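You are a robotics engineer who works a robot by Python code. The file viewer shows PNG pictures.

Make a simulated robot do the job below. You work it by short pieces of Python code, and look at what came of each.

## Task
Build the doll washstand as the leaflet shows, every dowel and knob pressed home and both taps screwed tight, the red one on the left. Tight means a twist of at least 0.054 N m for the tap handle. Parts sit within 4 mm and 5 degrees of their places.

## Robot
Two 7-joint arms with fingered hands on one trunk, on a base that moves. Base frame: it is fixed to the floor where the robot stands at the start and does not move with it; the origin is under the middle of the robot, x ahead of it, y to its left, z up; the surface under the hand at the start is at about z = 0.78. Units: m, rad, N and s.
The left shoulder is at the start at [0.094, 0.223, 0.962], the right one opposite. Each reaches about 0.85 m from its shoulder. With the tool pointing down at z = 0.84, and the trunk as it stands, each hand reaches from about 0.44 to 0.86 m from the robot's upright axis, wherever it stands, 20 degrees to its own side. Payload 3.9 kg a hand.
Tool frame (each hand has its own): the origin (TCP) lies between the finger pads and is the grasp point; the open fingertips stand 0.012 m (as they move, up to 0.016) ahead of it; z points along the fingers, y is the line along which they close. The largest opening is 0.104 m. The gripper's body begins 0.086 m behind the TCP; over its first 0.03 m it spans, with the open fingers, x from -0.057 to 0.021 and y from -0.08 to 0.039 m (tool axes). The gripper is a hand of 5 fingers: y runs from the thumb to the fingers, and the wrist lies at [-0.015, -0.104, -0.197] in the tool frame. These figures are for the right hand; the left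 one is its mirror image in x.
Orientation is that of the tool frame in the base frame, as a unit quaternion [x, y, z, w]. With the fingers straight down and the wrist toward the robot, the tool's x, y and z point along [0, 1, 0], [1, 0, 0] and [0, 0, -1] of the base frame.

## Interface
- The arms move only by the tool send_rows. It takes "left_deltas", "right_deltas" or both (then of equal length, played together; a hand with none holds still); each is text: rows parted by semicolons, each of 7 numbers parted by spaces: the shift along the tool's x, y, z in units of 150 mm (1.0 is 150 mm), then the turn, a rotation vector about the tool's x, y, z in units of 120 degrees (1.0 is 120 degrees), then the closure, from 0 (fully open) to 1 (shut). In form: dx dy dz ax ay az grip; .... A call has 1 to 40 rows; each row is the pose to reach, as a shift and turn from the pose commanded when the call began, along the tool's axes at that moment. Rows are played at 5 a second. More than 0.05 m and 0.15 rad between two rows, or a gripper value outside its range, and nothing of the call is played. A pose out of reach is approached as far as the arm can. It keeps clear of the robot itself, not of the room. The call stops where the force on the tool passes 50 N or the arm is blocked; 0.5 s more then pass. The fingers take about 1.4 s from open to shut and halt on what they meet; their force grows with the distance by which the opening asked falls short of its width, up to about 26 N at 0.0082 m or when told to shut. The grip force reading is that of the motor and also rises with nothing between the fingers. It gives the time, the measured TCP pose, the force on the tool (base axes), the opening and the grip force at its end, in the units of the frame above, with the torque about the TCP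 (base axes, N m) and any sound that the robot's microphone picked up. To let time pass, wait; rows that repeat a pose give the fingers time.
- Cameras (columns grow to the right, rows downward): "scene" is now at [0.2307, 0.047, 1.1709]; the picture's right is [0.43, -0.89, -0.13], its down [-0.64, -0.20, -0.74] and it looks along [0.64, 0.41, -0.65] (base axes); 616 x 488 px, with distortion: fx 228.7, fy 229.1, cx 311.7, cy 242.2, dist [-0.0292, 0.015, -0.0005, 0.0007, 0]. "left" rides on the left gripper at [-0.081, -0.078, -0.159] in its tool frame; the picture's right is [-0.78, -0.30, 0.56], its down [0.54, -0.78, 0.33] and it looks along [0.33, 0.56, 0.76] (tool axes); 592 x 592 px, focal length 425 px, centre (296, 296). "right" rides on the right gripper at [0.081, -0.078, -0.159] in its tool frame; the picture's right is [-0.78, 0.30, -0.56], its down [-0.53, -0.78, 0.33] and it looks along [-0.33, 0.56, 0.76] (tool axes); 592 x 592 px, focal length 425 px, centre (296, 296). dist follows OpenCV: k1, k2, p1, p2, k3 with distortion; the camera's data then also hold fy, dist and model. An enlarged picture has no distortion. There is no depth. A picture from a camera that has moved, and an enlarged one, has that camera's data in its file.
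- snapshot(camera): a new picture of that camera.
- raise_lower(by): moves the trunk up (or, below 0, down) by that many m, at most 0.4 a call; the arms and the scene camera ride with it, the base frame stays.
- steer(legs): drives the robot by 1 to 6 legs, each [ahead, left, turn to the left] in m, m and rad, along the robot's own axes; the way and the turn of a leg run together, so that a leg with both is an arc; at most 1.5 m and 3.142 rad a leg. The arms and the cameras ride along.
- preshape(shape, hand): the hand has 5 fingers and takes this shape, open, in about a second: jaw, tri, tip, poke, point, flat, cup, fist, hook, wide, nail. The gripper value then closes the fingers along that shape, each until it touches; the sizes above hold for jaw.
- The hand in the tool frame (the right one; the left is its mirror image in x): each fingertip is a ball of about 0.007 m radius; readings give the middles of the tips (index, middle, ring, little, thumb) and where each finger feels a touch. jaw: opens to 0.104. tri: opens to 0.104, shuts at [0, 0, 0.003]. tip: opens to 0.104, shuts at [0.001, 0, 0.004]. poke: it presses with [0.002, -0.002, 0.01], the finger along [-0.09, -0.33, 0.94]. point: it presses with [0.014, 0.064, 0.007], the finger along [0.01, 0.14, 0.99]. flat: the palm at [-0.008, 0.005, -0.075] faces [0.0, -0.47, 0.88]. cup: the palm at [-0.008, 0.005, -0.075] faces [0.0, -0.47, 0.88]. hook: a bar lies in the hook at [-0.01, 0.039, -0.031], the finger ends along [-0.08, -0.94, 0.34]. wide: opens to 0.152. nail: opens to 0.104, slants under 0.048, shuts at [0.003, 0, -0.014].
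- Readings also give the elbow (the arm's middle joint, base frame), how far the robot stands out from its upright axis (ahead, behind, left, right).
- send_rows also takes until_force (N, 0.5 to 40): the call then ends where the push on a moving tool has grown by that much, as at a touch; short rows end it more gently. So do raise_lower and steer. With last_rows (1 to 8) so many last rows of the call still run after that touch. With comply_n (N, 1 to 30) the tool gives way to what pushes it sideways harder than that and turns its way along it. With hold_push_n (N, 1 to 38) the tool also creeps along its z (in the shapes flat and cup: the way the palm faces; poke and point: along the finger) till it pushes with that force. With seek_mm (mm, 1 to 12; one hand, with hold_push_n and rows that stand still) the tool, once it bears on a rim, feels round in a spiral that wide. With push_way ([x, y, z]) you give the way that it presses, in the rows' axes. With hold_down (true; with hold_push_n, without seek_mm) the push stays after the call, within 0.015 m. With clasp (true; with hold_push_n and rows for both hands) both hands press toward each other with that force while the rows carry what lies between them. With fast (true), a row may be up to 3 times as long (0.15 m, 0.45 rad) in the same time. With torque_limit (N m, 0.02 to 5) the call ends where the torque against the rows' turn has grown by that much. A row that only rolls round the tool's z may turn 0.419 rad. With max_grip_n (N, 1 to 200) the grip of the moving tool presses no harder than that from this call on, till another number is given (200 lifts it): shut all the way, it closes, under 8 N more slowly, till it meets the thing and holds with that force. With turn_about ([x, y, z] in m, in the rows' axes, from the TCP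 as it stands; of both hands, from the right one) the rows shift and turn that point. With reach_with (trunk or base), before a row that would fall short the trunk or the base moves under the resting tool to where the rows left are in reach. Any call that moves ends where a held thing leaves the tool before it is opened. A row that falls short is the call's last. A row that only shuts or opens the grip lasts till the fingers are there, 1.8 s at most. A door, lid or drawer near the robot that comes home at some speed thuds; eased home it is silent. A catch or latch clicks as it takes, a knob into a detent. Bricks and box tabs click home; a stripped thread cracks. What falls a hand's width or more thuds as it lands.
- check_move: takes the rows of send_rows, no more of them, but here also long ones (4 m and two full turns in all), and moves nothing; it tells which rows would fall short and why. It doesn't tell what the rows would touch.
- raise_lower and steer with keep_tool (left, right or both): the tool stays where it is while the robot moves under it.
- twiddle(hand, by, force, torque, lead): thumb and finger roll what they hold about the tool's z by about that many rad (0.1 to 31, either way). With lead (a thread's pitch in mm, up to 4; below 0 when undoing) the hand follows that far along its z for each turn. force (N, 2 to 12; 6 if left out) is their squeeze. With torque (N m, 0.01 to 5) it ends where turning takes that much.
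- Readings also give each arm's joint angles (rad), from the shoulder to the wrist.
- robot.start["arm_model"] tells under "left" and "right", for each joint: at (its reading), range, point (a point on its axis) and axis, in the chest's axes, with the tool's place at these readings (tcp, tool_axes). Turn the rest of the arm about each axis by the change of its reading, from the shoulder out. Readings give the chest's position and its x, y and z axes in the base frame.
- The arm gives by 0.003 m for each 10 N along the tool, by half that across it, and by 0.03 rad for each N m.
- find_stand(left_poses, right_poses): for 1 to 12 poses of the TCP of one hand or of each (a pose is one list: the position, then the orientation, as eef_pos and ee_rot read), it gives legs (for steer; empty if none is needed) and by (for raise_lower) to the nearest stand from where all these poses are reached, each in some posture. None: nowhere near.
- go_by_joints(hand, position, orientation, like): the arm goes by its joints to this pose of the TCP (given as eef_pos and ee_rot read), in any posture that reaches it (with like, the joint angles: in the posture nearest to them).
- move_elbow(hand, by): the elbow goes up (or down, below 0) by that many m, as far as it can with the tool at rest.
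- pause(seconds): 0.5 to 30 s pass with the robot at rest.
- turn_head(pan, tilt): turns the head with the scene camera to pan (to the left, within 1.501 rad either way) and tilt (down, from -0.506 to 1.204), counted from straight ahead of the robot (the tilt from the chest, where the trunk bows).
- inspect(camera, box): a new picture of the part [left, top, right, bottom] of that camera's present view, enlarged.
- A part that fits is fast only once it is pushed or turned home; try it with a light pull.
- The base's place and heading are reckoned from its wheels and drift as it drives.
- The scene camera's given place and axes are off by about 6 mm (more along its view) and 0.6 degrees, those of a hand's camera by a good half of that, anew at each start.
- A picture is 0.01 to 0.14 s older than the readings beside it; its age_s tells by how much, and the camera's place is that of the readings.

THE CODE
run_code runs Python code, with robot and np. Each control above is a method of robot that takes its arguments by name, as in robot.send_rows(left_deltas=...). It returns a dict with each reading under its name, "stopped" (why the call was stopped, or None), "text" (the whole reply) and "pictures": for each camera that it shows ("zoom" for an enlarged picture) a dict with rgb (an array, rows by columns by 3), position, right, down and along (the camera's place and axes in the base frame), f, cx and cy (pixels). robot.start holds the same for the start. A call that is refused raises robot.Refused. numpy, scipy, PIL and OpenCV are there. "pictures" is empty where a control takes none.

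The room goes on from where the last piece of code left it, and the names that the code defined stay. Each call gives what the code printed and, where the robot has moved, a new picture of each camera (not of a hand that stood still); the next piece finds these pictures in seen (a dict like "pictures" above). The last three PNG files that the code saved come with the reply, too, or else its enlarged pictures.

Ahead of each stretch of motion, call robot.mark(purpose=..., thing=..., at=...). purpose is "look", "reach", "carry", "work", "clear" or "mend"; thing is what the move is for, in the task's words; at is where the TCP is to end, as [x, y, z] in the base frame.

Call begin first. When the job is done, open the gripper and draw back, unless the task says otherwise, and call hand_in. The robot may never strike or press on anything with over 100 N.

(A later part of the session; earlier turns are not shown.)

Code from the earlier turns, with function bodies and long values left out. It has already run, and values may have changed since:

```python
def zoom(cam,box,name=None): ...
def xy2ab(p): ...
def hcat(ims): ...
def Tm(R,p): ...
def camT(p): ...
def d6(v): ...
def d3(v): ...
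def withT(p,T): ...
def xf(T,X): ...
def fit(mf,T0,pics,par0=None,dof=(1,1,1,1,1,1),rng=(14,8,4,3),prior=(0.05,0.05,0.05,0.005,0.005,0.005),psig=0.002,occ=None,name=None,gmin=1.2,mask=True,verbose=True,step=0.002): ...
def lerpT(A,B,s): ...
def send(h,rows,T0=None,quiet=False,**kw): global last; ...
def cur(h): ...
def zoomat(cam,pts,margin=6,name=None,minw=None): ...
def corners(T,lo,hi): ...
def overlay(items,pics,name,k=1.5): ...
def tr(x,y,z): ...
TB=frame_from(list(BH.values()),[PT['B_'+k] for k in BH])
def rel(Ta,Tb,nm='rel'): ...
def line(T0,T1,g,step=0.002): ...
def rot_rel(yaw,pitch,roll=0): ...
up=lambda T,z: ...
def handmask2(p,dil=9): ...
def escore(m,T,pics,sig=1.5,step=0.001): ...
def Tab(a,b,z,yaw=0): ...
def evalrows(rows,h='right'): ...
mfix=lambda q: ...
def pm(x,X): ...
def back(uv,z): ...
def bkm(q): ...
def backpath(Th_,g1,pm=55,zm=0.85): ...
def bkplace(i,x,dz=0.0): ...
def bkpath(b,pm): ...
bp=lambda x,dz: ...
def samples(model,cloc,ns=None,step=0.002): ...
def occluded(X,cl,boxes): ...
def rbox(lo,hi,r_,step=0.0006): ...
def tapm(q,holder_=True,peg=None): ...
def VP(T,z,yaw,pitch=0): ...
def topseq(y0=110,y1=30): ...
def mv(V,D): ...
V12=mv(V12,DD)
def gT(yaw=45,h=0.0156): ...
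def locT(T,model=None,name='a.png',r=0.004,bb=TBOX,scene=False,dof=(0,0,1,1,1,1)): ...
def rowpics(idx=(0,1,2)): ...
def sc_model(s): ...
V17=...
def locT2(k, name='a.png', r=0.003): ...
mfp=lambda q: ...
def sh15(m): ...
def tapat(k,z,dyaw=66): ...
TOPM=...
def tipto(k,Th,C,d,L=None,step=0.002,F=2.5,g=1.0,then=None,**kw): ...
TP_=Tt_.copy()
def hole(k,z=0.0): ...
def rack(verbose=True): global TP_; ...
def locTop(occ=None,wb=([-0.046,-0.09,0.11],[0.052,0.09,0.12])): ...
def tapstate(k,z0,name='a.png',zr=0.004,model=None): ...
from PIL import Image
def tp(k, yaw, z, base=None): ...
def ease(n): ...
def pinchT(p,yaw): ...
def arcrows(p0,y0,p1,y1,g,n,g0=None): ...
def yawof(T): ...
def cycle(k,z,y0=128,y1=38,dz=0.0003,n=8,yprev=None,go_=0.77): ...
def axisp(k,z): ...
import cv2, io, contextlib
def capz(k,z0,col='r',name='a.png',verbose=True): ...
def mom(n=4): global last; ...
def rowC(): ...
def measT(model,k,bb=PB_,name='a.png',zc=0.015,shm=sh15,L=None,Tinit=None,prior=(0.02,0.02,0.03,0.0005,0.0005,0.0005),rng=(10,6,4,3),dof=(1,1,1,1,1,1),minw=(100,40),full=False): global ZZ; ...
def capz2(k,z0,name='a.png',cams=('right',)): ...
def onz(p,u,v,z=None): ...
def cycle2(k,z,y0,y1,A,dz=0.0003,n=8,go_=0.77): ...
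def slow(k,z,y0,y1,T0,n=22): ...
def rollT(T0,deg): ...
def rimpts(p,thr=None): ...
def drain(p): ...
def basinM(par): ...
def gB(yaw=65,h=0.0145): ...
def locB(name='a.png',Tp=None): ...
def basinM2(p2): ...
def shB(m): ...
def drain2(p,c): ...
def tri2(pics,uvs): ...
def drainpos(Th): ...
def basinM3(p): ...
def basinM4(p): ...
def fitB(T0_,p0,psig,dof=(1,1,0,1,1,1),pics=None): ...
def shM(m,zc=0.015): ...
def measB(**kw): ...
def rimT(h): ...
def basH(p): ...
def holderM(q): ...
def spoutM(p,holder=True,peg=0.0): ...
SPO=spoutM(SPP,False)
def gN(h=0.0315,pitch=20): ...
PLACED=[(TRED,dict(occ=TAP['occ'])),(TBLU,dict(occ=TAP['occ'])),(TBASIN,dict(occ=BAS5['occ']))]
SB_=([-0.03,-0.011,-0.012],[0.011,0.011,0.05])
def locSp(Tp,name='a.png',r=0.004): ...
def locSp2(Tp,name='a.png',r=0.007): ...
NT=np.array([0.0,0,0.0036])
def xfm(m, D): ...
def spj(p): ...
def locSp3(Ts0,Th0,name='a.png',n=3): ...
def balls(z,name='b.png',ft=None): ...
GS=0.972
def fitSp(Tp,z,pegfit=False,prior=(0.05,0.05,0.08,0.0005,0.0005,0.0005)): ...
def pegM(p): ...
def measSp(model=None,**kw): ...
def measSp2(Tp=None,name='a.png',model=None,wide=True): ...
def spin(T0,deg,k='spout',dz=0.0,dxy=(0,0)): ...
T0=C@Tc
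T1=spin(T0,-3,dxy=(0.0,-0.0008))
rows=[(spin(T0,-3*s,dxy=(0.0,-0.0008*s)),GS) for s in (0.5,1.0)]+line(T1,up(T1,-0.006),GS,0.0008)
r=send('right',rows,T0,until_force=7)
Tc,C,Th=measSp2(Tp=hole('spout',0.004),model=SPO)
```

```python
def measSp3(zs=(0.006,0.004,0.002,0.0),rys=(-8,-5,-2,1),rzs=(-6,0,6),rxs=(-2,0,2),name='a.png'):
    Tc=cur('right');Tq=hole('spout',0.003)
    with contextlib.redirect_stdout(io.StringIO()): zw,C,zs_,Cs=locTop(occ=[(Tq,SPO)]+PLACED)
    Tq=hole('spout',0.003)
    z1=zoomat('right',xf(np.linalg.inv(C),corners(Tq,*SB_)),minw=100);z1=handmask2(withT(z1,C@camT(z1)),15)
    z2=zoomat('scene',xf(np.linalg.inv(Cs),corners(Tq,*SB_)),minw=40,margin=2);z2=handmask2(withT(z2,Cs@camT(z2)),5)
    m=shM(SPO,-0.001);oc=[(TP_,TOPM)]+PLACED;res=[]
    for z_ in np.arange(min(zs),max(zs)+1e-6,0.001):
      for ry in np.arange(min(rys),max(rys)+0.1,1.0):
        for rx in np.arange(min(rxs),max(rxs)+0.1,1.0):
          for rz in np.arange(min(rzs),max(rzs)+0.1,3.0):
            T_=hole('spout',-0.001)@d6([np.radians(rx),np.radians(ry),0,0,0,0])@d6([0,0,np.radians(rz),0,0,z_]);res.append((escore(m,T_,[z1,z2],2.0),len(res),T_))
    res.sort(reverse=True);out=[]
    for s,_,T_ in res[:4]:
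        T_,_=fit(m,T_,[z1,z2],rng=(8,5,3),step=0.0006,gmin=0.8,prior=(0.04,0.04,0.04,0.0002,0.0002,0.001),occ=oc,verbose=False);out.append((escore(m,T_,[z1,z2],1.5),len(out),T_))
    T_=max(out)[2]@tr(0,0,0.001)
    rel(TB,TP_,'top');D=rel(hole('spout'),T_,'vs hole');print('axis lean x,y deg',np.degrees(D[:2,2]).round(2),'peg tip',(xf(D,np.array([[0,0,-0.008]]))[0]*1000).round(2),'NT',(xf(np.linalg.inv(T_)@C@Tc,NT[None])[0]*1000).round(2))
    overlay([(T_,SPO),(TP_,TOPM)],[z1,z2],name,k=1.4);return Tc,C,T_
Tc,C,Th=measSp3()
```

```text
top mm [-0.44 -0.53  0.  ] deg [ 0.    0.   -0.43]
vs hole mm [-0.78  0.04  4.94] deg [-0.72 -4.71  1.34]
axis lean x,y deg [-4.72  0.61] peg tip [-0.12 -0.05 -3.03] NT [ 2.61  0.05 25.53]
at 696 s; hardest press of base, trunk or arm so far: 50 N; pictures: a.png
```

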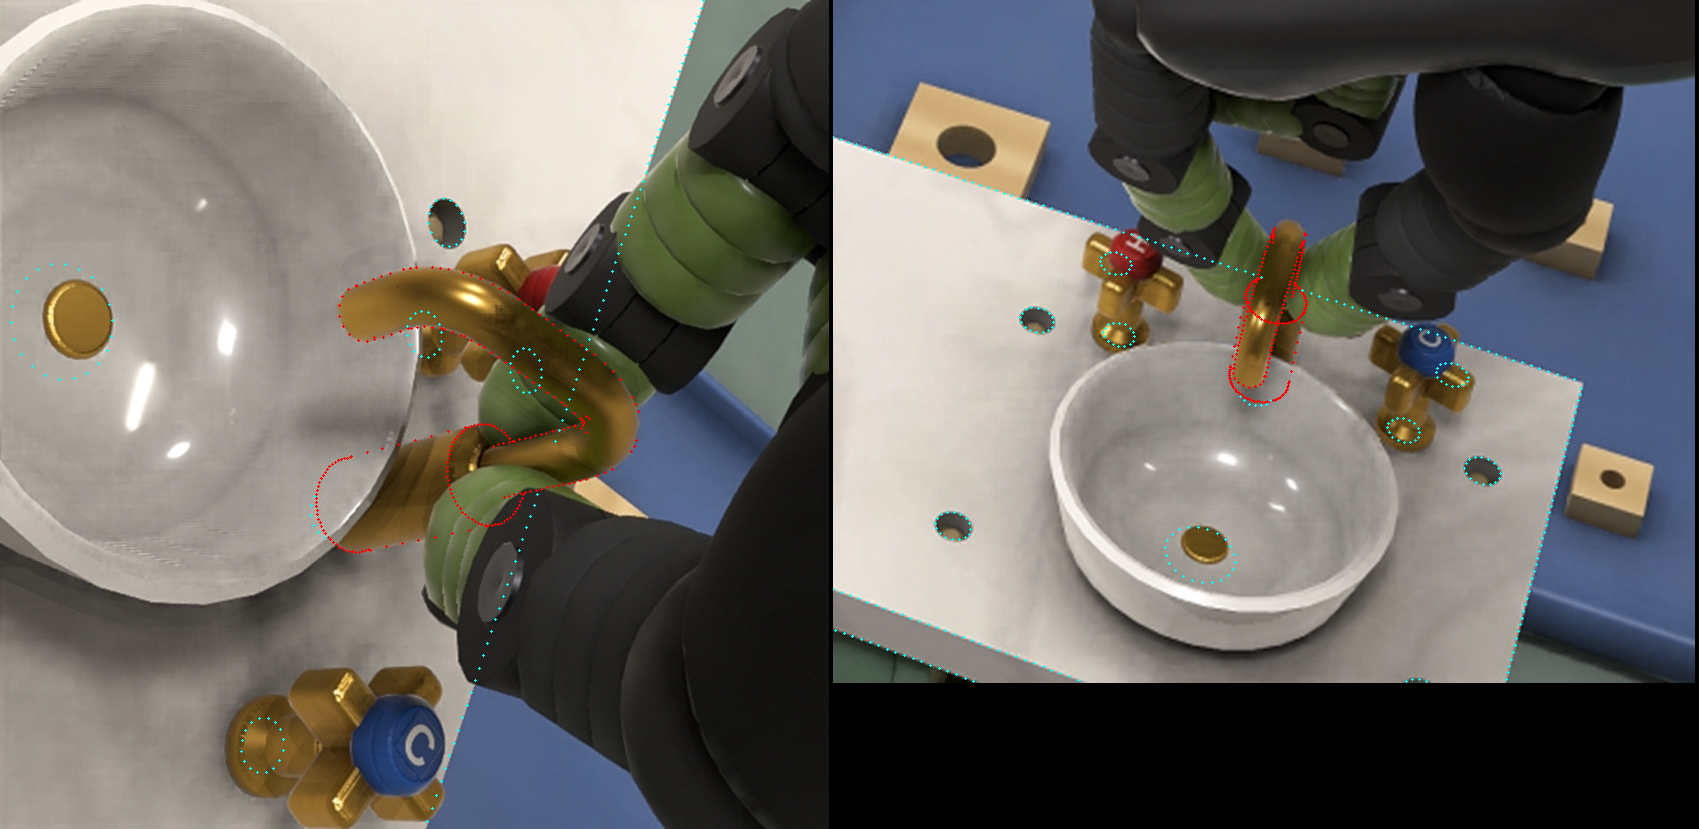

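```python
T0=C@Tc
T1=spin(T0,0,dxy=(0.0026,-0.0003),dz=0.002)
r=send('right',[(lerpT(T0,T1,s),GS) for s in (0.35,0.7,1.0,1.0)],T0);print(r['right_fingertips'])
Tc,C,Th=measSp3(zs=(0.004,0.006),rys=(-6,2))
```

```text
t 696.4 stopped: None base [-0.1534, 0.4119, 0.927]
right pos [0.3739, 0.6033, 0.9509] ab [0.5115 0.492  0.9509] q [-0.113, 0.987, 0.023, 0.111] F [-0.9, 0.0, 3.9] M [0.05, 0.01, 0.02] open 0.005 gf 5.0 j [1.499, 1.274, -1.714, 1.894, 1.435, -0.668, -0.291]
  > right_touch: [[0.0015, 0.0033, 0.0039], -, -, -, [0.0021, -0.0037, 0.0034]]
  > right joints allow a turn about the tool's z of: [2.793, -2.967]
  > hardest press of base, trunk or arm so far: 50 N
  > stops so far: 1
[[0.0005, 0.0071, 0.0031], [-0.0087, -0.0027, -0.0574], [-0.0246, -0.0055, -0.0641], [-0.0368, -0.0064, -0.0691], [0.0, -0.0093, 0.0038]]
top mm [-0.29 -0.48  0.  ] deg [ 0.    0.   -0.42]
vs hole mm [ 0.02 -0.17  4.52] deg [ 1.03 -0.18  0.97]
axis lean x,y deg [-0.16 -1.03] peg tip [ 0.05 -0.03 -3.47] NT [ 2.47  0.35 26.21]
at 696 s; hardest press of base, trunk or arm so far: 50 N; pictures: scene, right, a.png
```

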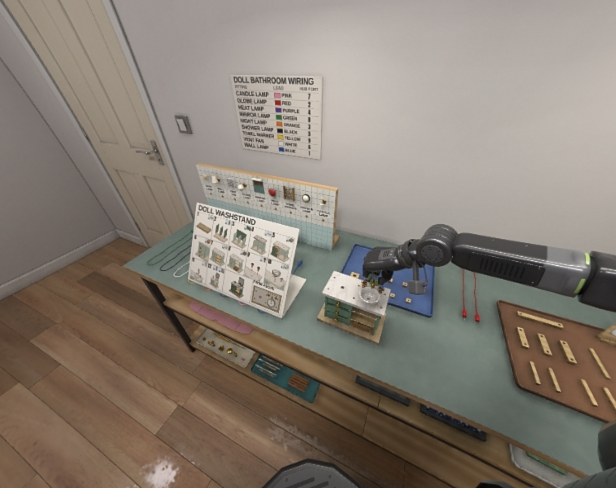

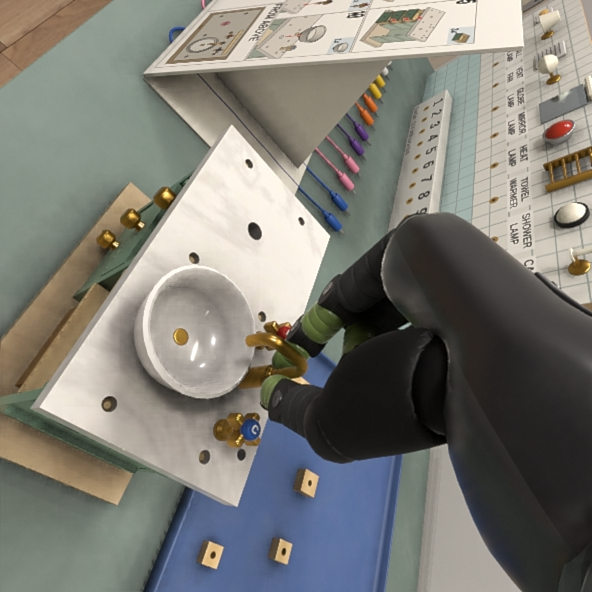

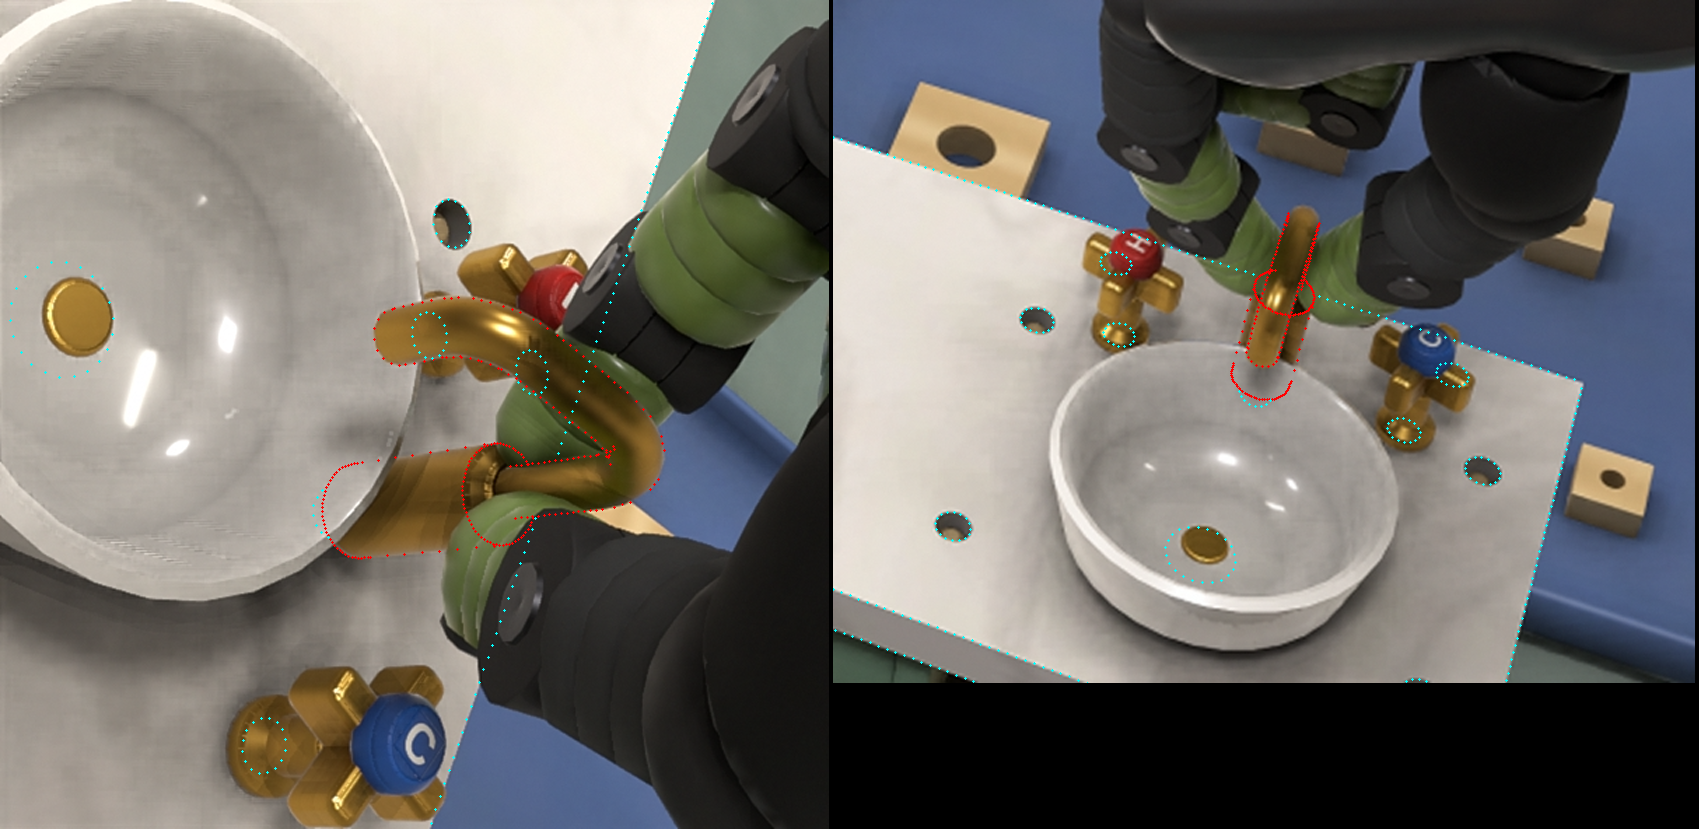

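```python
T0=C@Tc;R_=hole('spout')[:3,:3]@rot_rel(90,10)
def spT(x,z,y=0,R=None): R=R_ if R is None else R;return Tm(R,xf(hole('spout'),np.array([[x,y,z]]))[0]-R@NT)
Ta=up(T0,0.0013)
rows=[(Ta,0.86),(up(T0,0.005),0.83),(up(T0,0.012),0.8),(lerpT(up(T0,0.022),spT(-0.003,0.053),0.4),0.8),(lerpT(up(T0,0.03),spT(-0.006,0.062),0.8),0.8),(spT(-0.008,0.066),0.8),(spT(-0.008,0.066),1.0),(spT(-0.008,0.066),1.0)]
print(evalrows(rows))
r=send('right',rows,T0,max_grip_n=10);print(r['right_fingertips'])
Tc,C,Th=measSp3(zs=(0.003,0.006),rys=(-9,3),rxs=(-4,4))
```

```text
(np.float64(0.6103692793087157), np.float64(1.2066028795216355), np.float64(0.0418120095141874), array([ 1.5715,  1.2677, -1.6748,  1.9029,  1.5327, -0.7993, -0.291 ]))
t 699.9 stopped: None base [-0.1534, 0.4119, 0.927]
right pos [0.3641, 0.6004, 0.9819] ab [0.5013 0.4917 0.9819] q [-0.113, 0.99, 0.008, 0.089] F [0.0, -0.3, -0.8] M [-0.02, 0.0, -0.01] open 0.0 gf 10.5 j [1.557, 1.279, -1.665, 1.913, 1.52, -0.796, -0.291]
  > left_mean force: [-0.04, -0.2, -0.02]
  > right_mean force: [0.02, 0.26, 0.25]
  > right joints allow a turn about the tool's z of: [2.793, -2.967]
  > hardest press of base, trunk or arm so far: 50 N
  > stops so far: 1
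[[0.0028, 0.0054, 0.0042], [-0.0097, -0.0035, -0.0506], [-0.025, -0.0071, -0.0587], [-0.0359, -0.0083, -0.0648], [0.0005, -0.0039, 0.0035]]
top mm [-0.36 -0.51  0.  ] deg [ 0.   0.  -0.4]
vs hole mm [ 0.06 -0.17  4.34] deg [ 1.13 -0.03  0.87]
axis lean x,y deg [-0.01 -1.13] peg tip [ 0.07 -0.02 -3.66] NT [-6.96  0.45 58.69]
at 700 s; hardest press of base, trunk or arm so far: 50 N; pictures: scene, right, a.png
```

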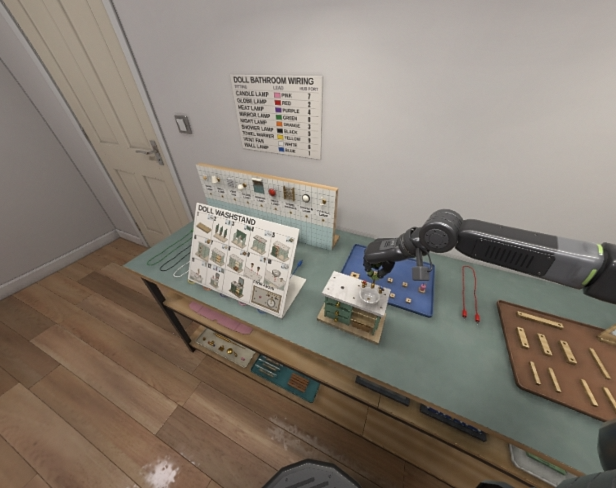

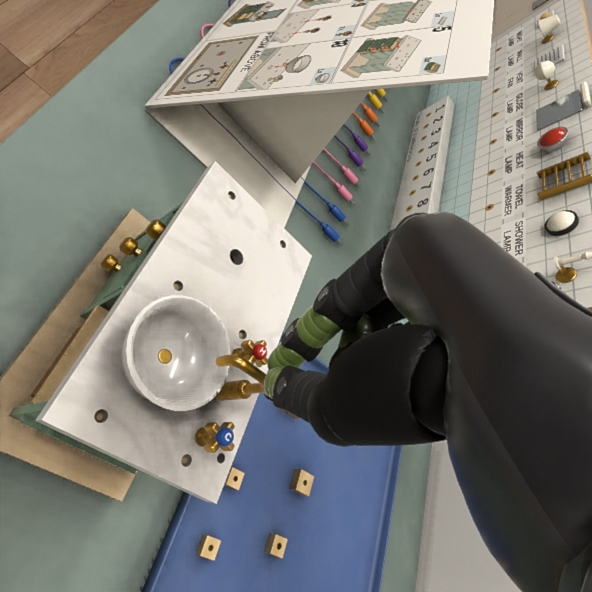

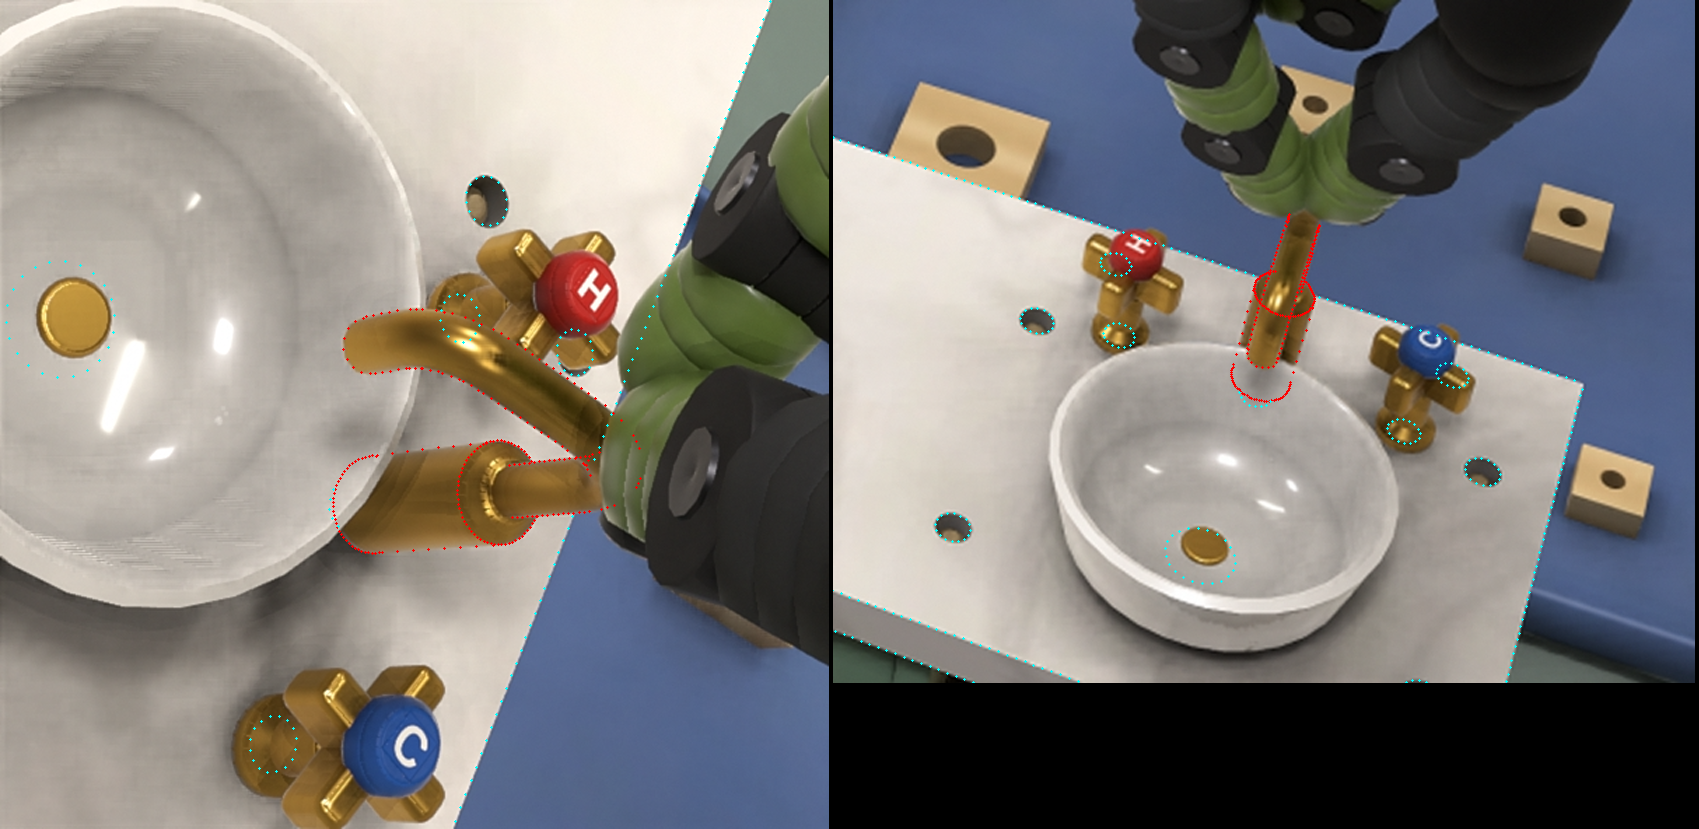

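```python
MT=np.array([0.0014,0.0005,0.0038])
T0=C@Tc;pm=xf(T0,MT[None])[0]
def toP(T0,p): T=T0.copy();T[:3,3]+=p-xf(T0,MT[None])[0];return T
T1=toP(T0,xf(Th,np.array([[-0.011,0,0.0555]]))[0]);T2=up(T1,-0.006)
r=send('right',line(T0,T1,1.0,0.002)+line(T1,T2,1.0,0.001),T0,until_force=2.5);print(r['right_fingertips'])
Tc,C,Th=measSp3(zs=(0.003,0.005),rys=(-3,2),rxs=(-2,3));print('groove',(xf(np.linalg.inv(Th)@C@Tc,MT[None])*1000).round(2))
```

```text
t 702.3 stopped: stopped in row 8 (right hand): the force on the tool changed by as much as was asked; the commanded pose now lies on the row's line, as far along as the tool got base [-0.1534, 0.4119, 0.927]
right pos [0.362, 0.5982, 0.9778] ab [0.4987 0.49   0.9778] q [-0.113, 0.99, 0.008, 0.089] F [-0.6, -0.8, 1.6] M [0.02, -0.02, 0.01] open 0.0 gf 5.1 j [1.543, 1.283, -1.669, 1.923, 1.504, -0.782, -0.283]
  > right joints allow a turn about the tool's z of: [2.793, -2.967]
  > hardest press of base, trunk or arm so far: 50 N
  > stops so far: 1
  > stopped in row 8 (right hand): the force on the tool changed by as much as was asked; the commanded pose now lies on the row's line, as far along as the tool got
[[0.0021, 0.005, 0.0043], [-0.0085, -0.0025, -0.0554], [-0.0245, -0.0048, -0.0629], [-0.0354, -0.0071, -0.0683], [-0.0022, -0.0019, 0.0019]]
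top mm [-0.39 -0.6   0.  ] deg [ 0.    0.   -0.41]
vs hole mm [ 0.38 -0.18  4.17] deg [1.65 0.93 0.97]
axis lean x,y deg [ 0.96 -1.63] peg tip [ 0.24  0.04 -3.83] NT [-10.96  -0.13  53.08]
groove [[-12.29   0.37  52.59]]
at 702 s; hardest press of base, trunk or arm so far: 50 N; pictures: scene, right, a.png
```

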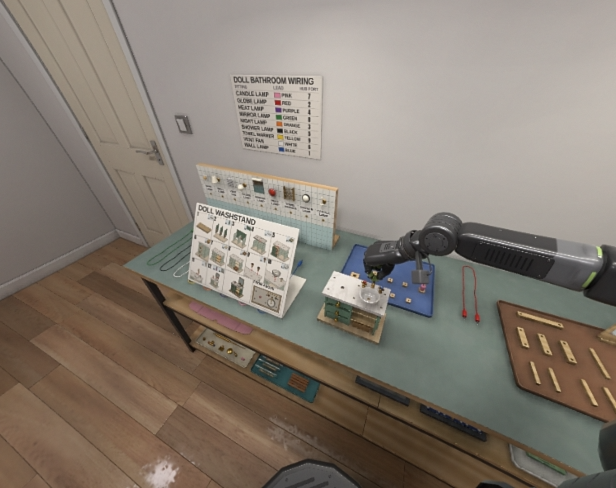

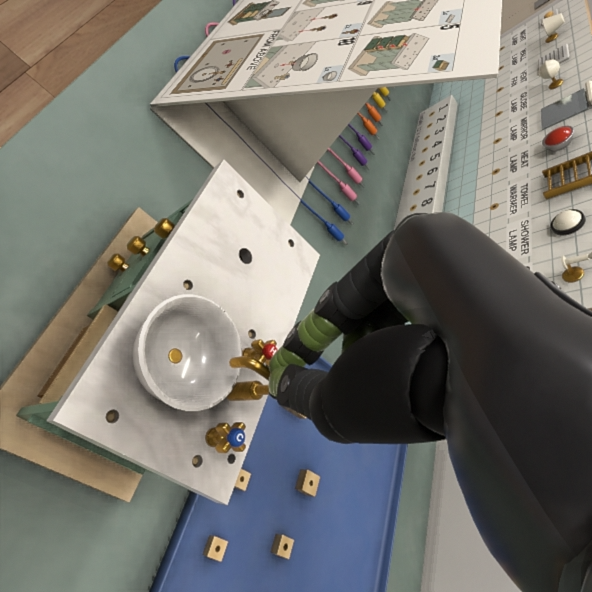

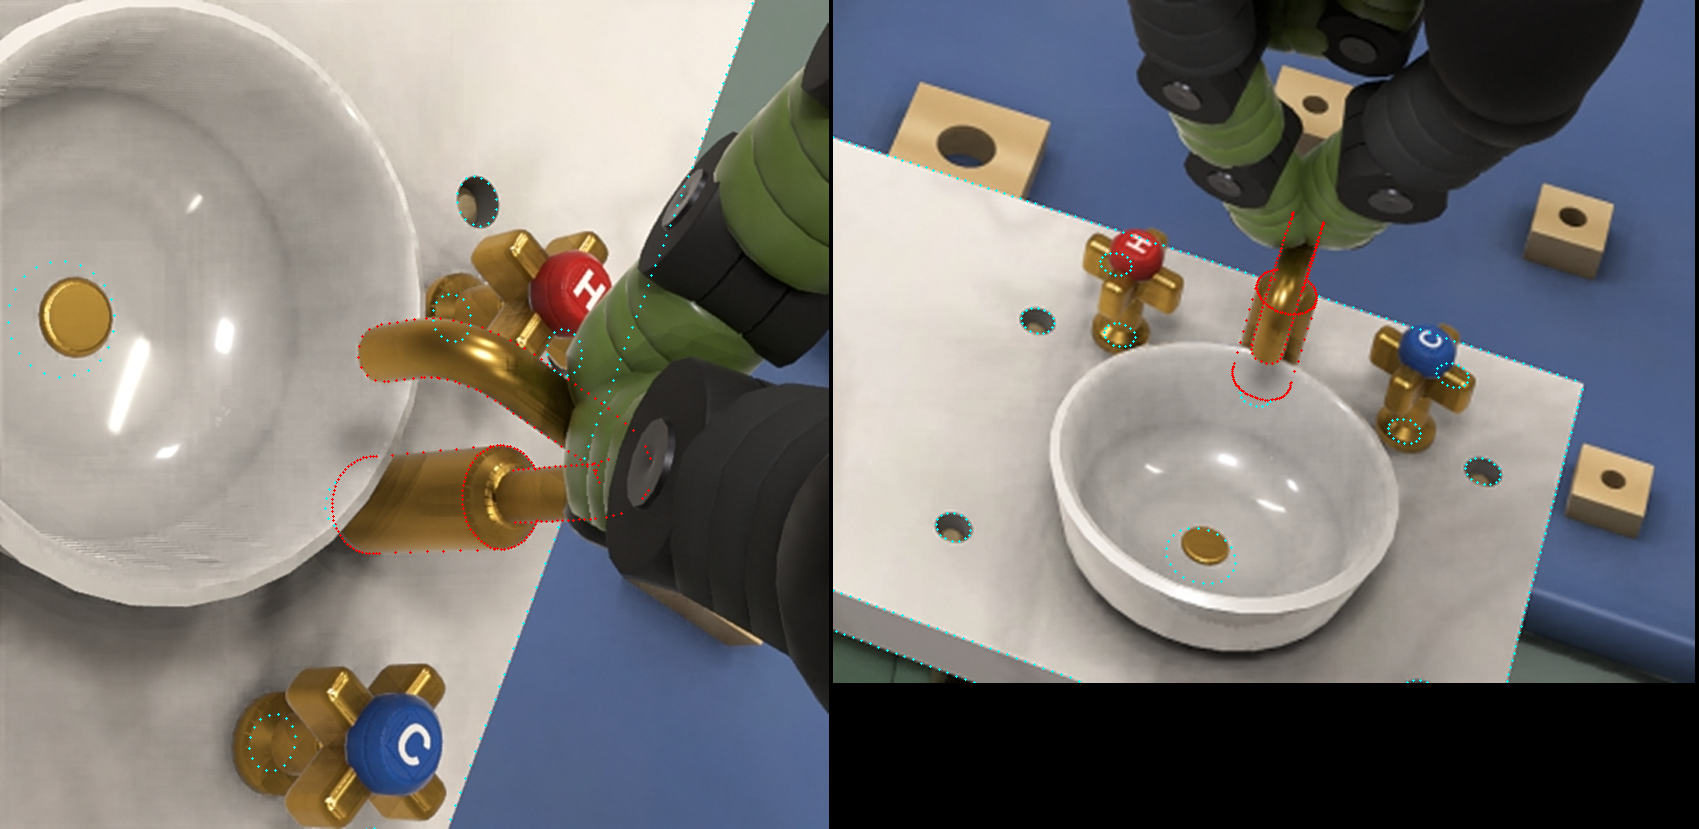

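```python
T0=C@Tc;T1=spin(T0,0,dxy=(0.0,0.0012),dz=-0.002);T2=spin(T0,0,dxy=(0.0002,0.0013),dz=-0.0065)
r=send('right',line(T0,T1,1.0,0.0008)+line(T1,T2,1.0,0.0008),T0,until_force=9);print(r['right_fingertips'])
Tc,C,Th=measSp3(zs=(0.0,0.004),rys=(-5,3),rxs=(-3,3));print('groove',(xf(np.linalg.inv(Th)@C@Tc,MT[None])*1000).round(2))
```

```text
t 704.6 stopped: None base [-0.1534, 0.4119, 0.927]
right pos [0.3597, 0.6022, 0.9747] ab [0.4975 0.4945 0.9747] q [-0.113, 0.989, 0.01, 0.09] F [-0.5, 0.6, 6.4] M [0.01, -0.01, 0.01] open 0.0 gf 5.5 j [1.531, 1.272, -1.67, 1.916, 1.494, -0.768, -0.276]
  > right joints allow a turn about the tool's z of: [2.793, -2.967]
  > hardest press of base, trunk or arm so far: 50 N
  > stops so far: 1
[[0.0021, 0.005, 0.0043], [-0.0091, -0.0033, -0.054], [-0.0243, -0.0049, -0.0614], [-0.0361, -0.0068, -0.0669], [-0.0022, -0.0019, 0.0019]]
top mm [-0.27 -0.58  0.  ] deg [ 0.    0.   -0.42]
vs hole mm [0.   0.2  1.77] deg [-1.73 -0.55  0.87]
axis lean x,y deg [-0.57  1.72] peg tip [ 0.08 -0.04 -6.23] NT [-10.25  -0.16  51.85]
groove [[-11.59   0.38  51.43]]
at 705 s; hardest press of base, trunk or arm so far: 50 N; pictures: scene, right, a.png
```

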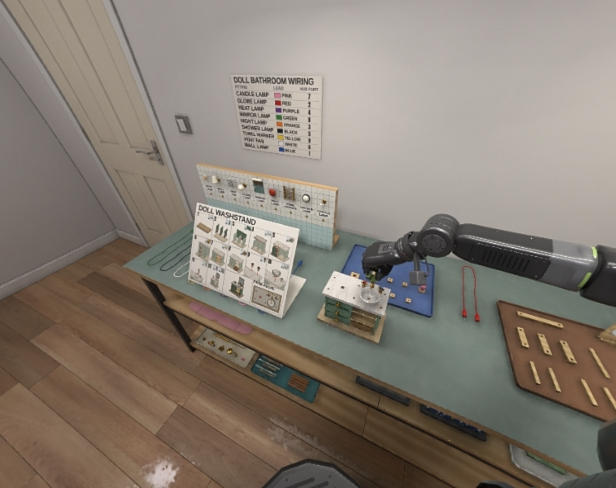

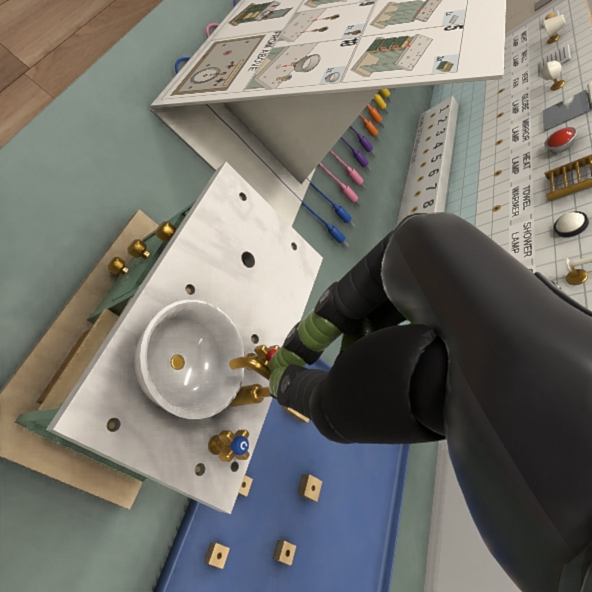

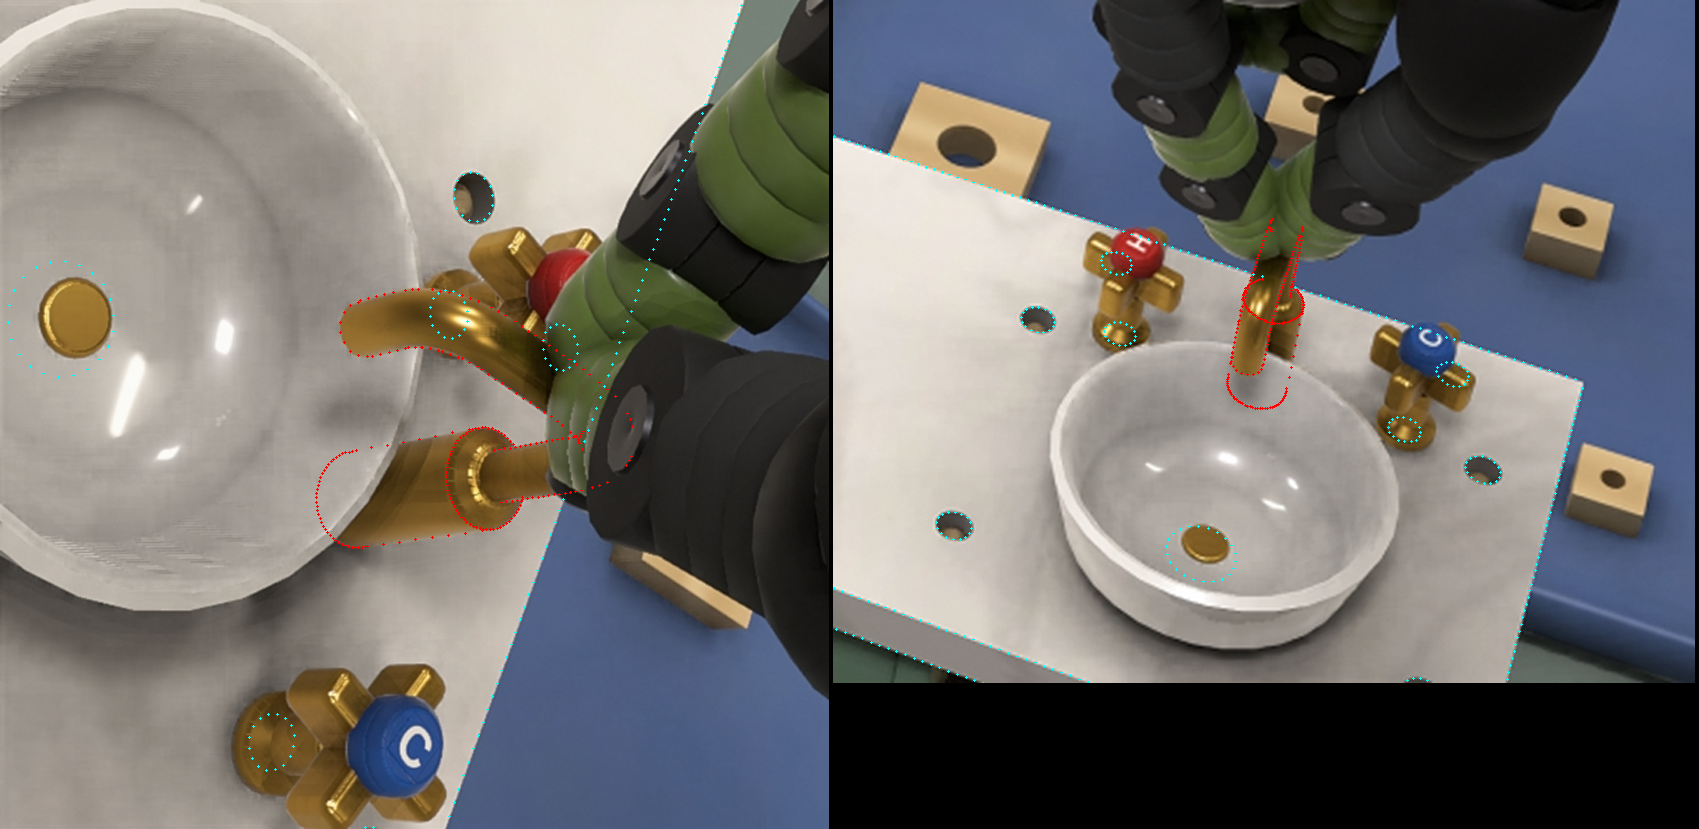

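```python
T0=C@Tc;T1=spin(T0,0,dxy=(0.0005,-0.0011),dz=-0.0015);T2=spin(T0,0,dxy=(0.0008,-0.0012),dz=-0.0075)
r=send('right',line(T0,T1,1.0,0.0008)+line(T1,T2,1.0,0.0008),T0,until_force=8);print(r['right_fingertips'])
Tc,C,Th=measSp3(zs=(0.0,0.002),rys=(-4,3),rxs=(-3,3));print('groove',(xf(np.linalg.inv(Th)@C@Tc,MT[None])*1000).round(2))
```

```text
t 707.7 stopped: stopped in row 11 (right hand): the force on the tool changed by as much as was asked; the commanded pose now lies on the row's line, as far along as the tool got base [-0.1534, 0.4119, 0.927]
right pos [0.3616, 0.6024, 0.9716] ab [0.4994 0.4942 0.9716] q [-0.113, 0.989, 0.014, 0.09] F [-0.4, 0.2, 3.2] M [-0.02, -0.02, -0.02] open 0.0 gf 4.4 j [1.522, 1.281, -1.665, 1.918, 1.496, -0.757, -0.286]
  > right joints allow a turn about the tool's z of: [2.793, -2.967]
  > heard: snap
  > hardest press of base, trunk or arm so far: 50 N
  > stops so far: 1
  > stopped in row 11 (right hand): the force on the tool changed by as much as was asked; the commanded pose now lies on the row's line, as far along as the tool got
[[0.0021, 0.005, 0.0043], [-0.0091, -0.0033, -0.054], [-0.0243, -0.0049, -0.0614], [-0.0361, -0.0068, -0.0669], [-0.0022, -0.0019, 0.0019]]
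top mm [-0.37 -0.48  0.  ] deg [ 0.   0.  -0.4]
vs hole mm [ 0.16 -0.01 -0.22] deg [-0.02  0.52  1.91]
axis lean x,y deg [0.52 0.03] peg tip [ 0.09 -0.01 -8.22] NT [-9.83  0.21 51.94]
groove [[-11.15   0.75  51.48]]
at 708 s; hardest press of base, trunk or arm so far: 50 N; pictures: scene, a.png
```

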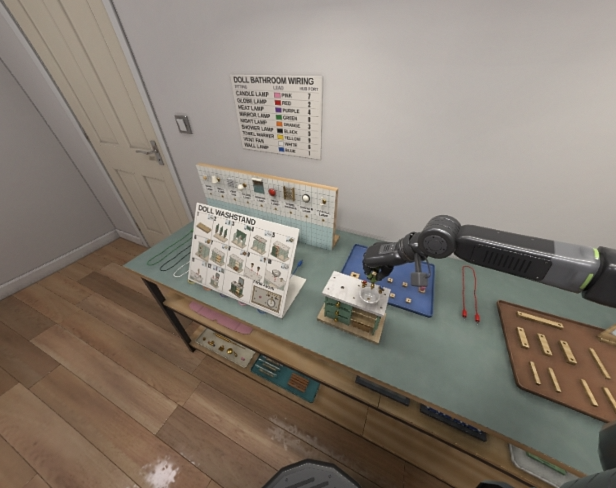

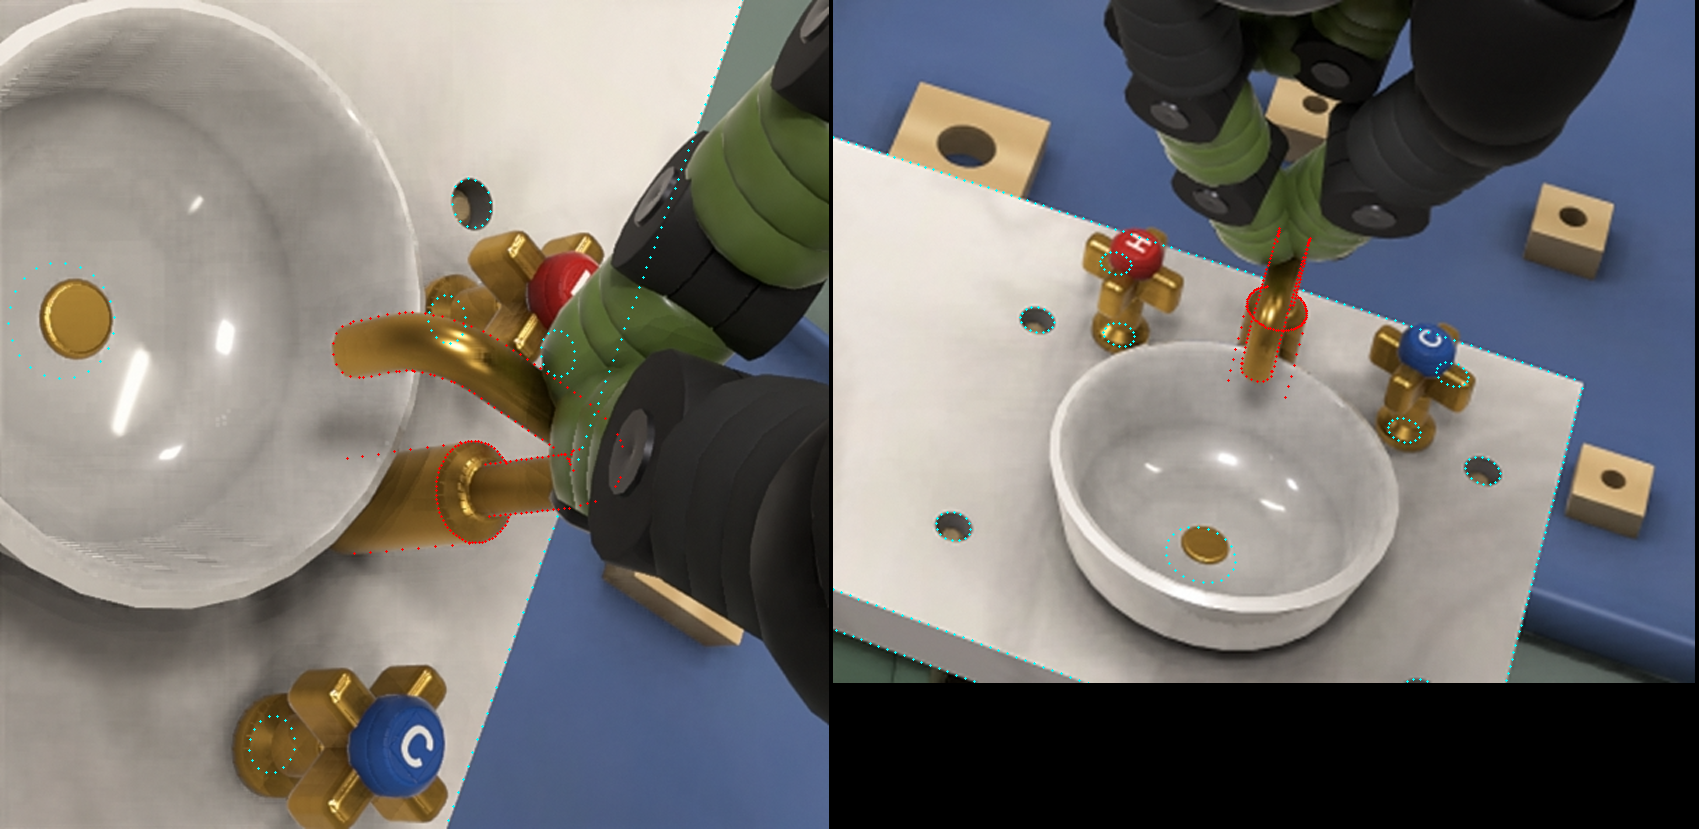

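```python
TSPOUT=Th.copy();PLACED.append((TSPOUT,dict(occ=SPO['occ'])))
with contextlib.redirect_stdout(io.StringIO()): zw,C,zs_,Cs=locTop(occ=PLACED)
Tc0=Tab(0.695,0.335,0.796,0)
zc_=zoomat('scene',xf(np.linalg.inv(Cs),corners(Tc0,[-0.02,-0.02,-0.012],[0.02,0.02,0.045])),minw=40);zc_=withT(zc_,Cs@camT(zc_))
pc=[V12['cup'],V17['cup'],zc_]
Image.fromarray(hcat([cv2.resize(p['rgb'],None,fx=1.1,fy=1.1,interpolation=cv2.INTER_CUBIC) for p in pc])[:,:2000]).save('a.png')
z=zoom('scene',[244,268,290,316]);Image.fromarray(cv2.resize(z['rgb'],None,fx=1.8,fy=1.8,interpolation=cv2.INTER_CUBIC)).save('b.png')
```

```text
at 708 s; hardest press of base, trunk or arm so far: 50 N; pictures: a.png, b.png
```

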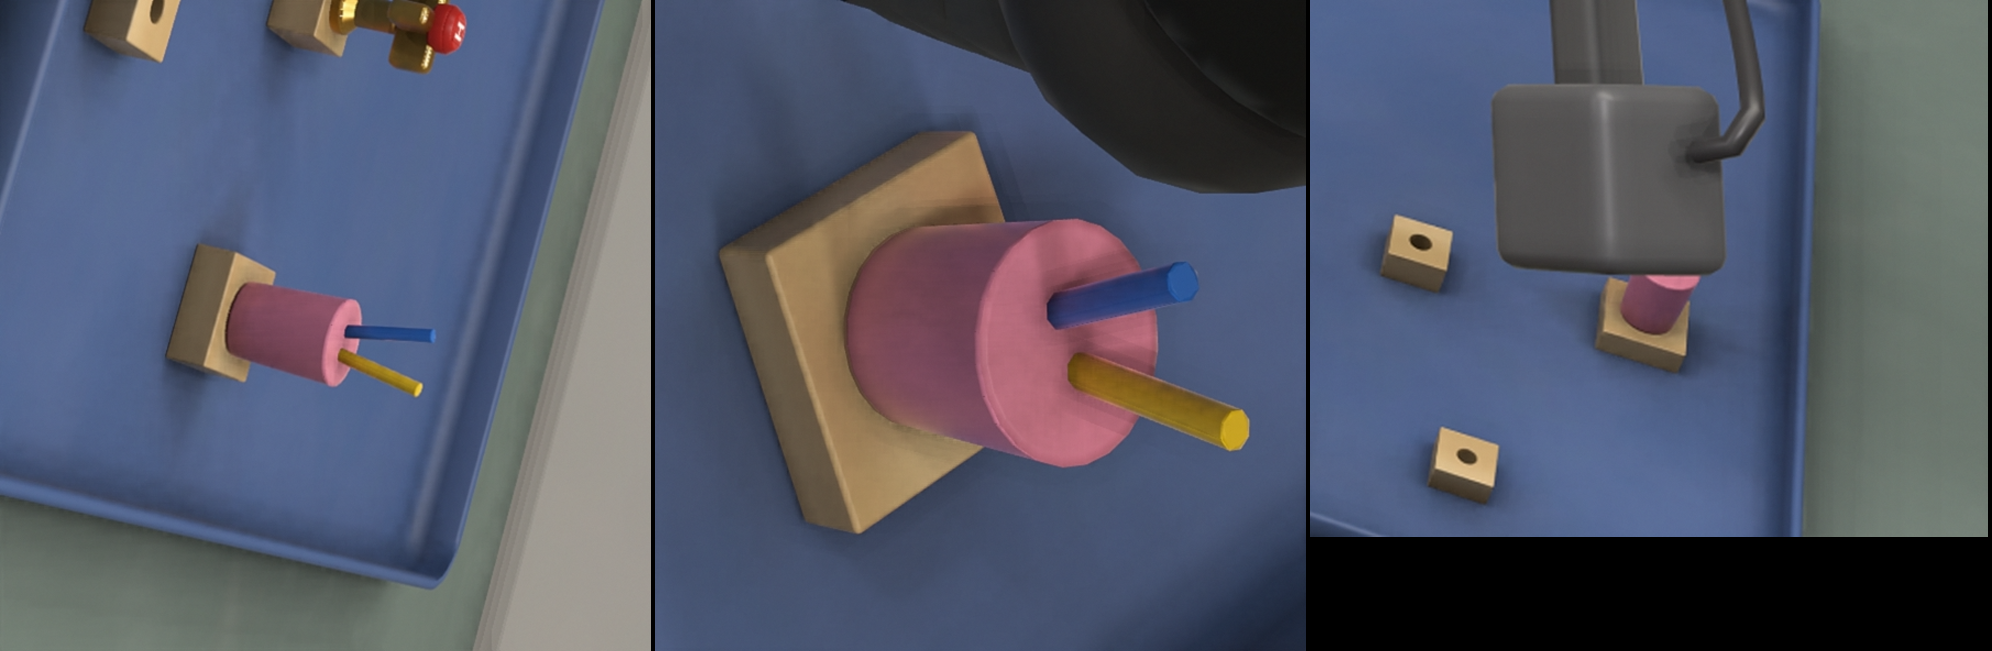

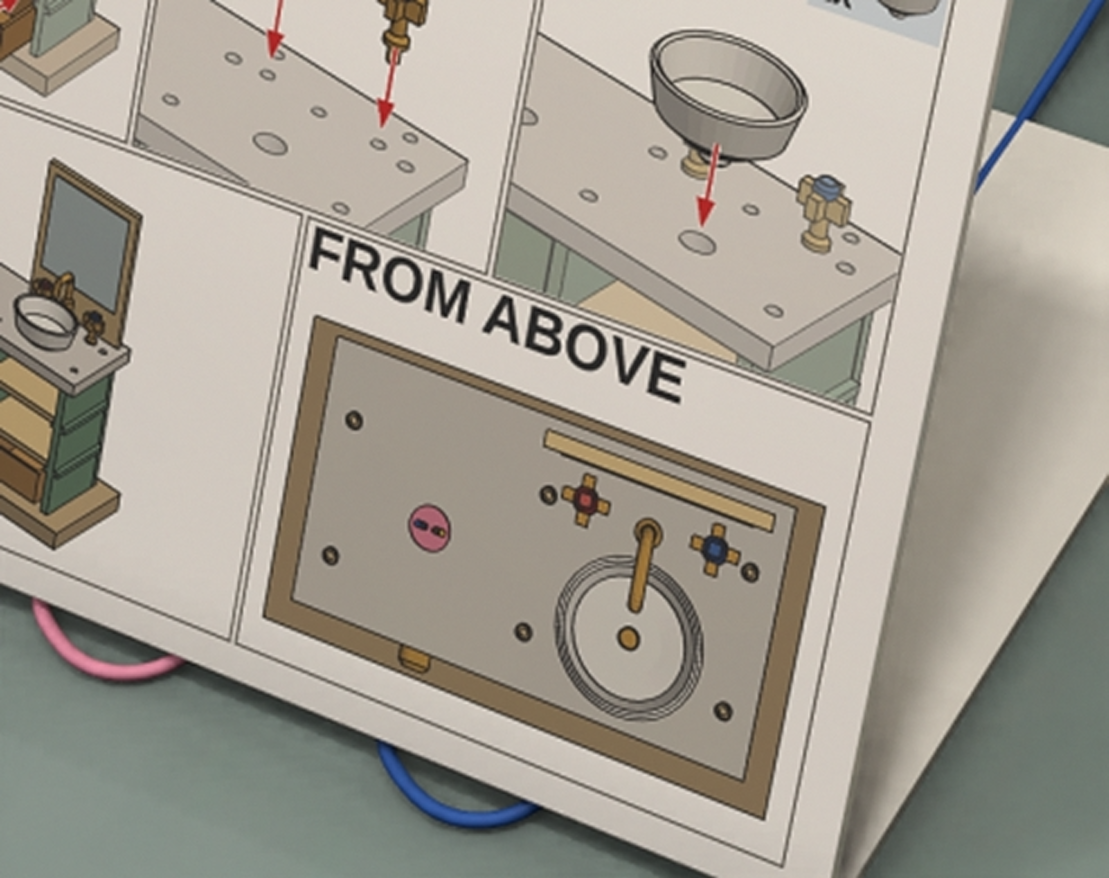

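```python
def cupM(p,holder=True,peg=None):
    r_,h,y0,y1,h1,rb,w,t,yb0,yb1,hb1=p
    prof=np.array([(r_,0),(r_,h-0.0005),(r_-0.0005,h)])
    m=dict(lathes=[dict(prof=prof,rings=[0,1],sil=[0,0],org=np.zeros(3))],tubes=[(np.array([0,-y0,h]),np.array([0,-y1,h1]),rb,18),(np.array([0,yb0,h]),np.array([0,yb1,hb1]),rb,18)],circles=[([0,-y1,h1],[0,0,1],rb),([0,yb1,hb1],[0,0,1],rb)],occ=[dict(prof=prof,org=np.zeros(3))])
    if holder: m['boxes']=[([-w,-w,-t],[w,w,0])]
    if peg is not None: pp=np.array([(peg[1],-peg[0]),(peg[1],0)]);m['lathes'].append(dict(prof=pp,rings=[0],sil=[0],org=np.zeros(3)));m['occ'].append(dict(prof=pp,org=np.zeros(3)))
    return m
pc=[dict(p,nohm=True) for p in (V12['cup'],V17['cup'])]
for p in pc: p.pop('mask',None)
# first guess from picked points
print([xy2ab(onz(pc[1],(u-655)/1.1,v/1.1,zz)).round(4) for u,v,zz in ((1066,343,0.8145),(1183,282,0.830),(1235,430,0.830),(1058,310,0.8145),(1080,372,0.8145),(770,258,0.7945),(858,532,0.7945),(973,133,0.7945),(720,254,0.786))])
print([xy2ab(onz(pc[0],u/1.1,v/1.1,zz)).round(4) for u,v,zz in ((343,342,0.8145),(432,336,0.830),(418,390,0.830))])
```

```text
[array([0.7024, 0.3288, 0.8145]), array([0.7031, 0.3335, 0.83  ]), array([0.7029, 0.3236, 0.83  ]), array([0.7027, 0.331 , 0.8145]), array([0.7027, 0.3265, 0.8145]), array([0.6927, 0.339 , 0.7945]), array([0.6922, 0.3186, 0.7945]), array([0.7132, 0.3389, 0.7945]), array([0.693 , 0.3388, 0.786 ])]
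[array([0.6983, 0.3303, 0.8145]), array([0.699 , 0.3351, 0.83  ]), array([0.6992, 0.3253, 0.83  ])]
at 708 s; hardest press of base, trunk or arm so far: 50 N; pictures: none, as the robot has not moved
```

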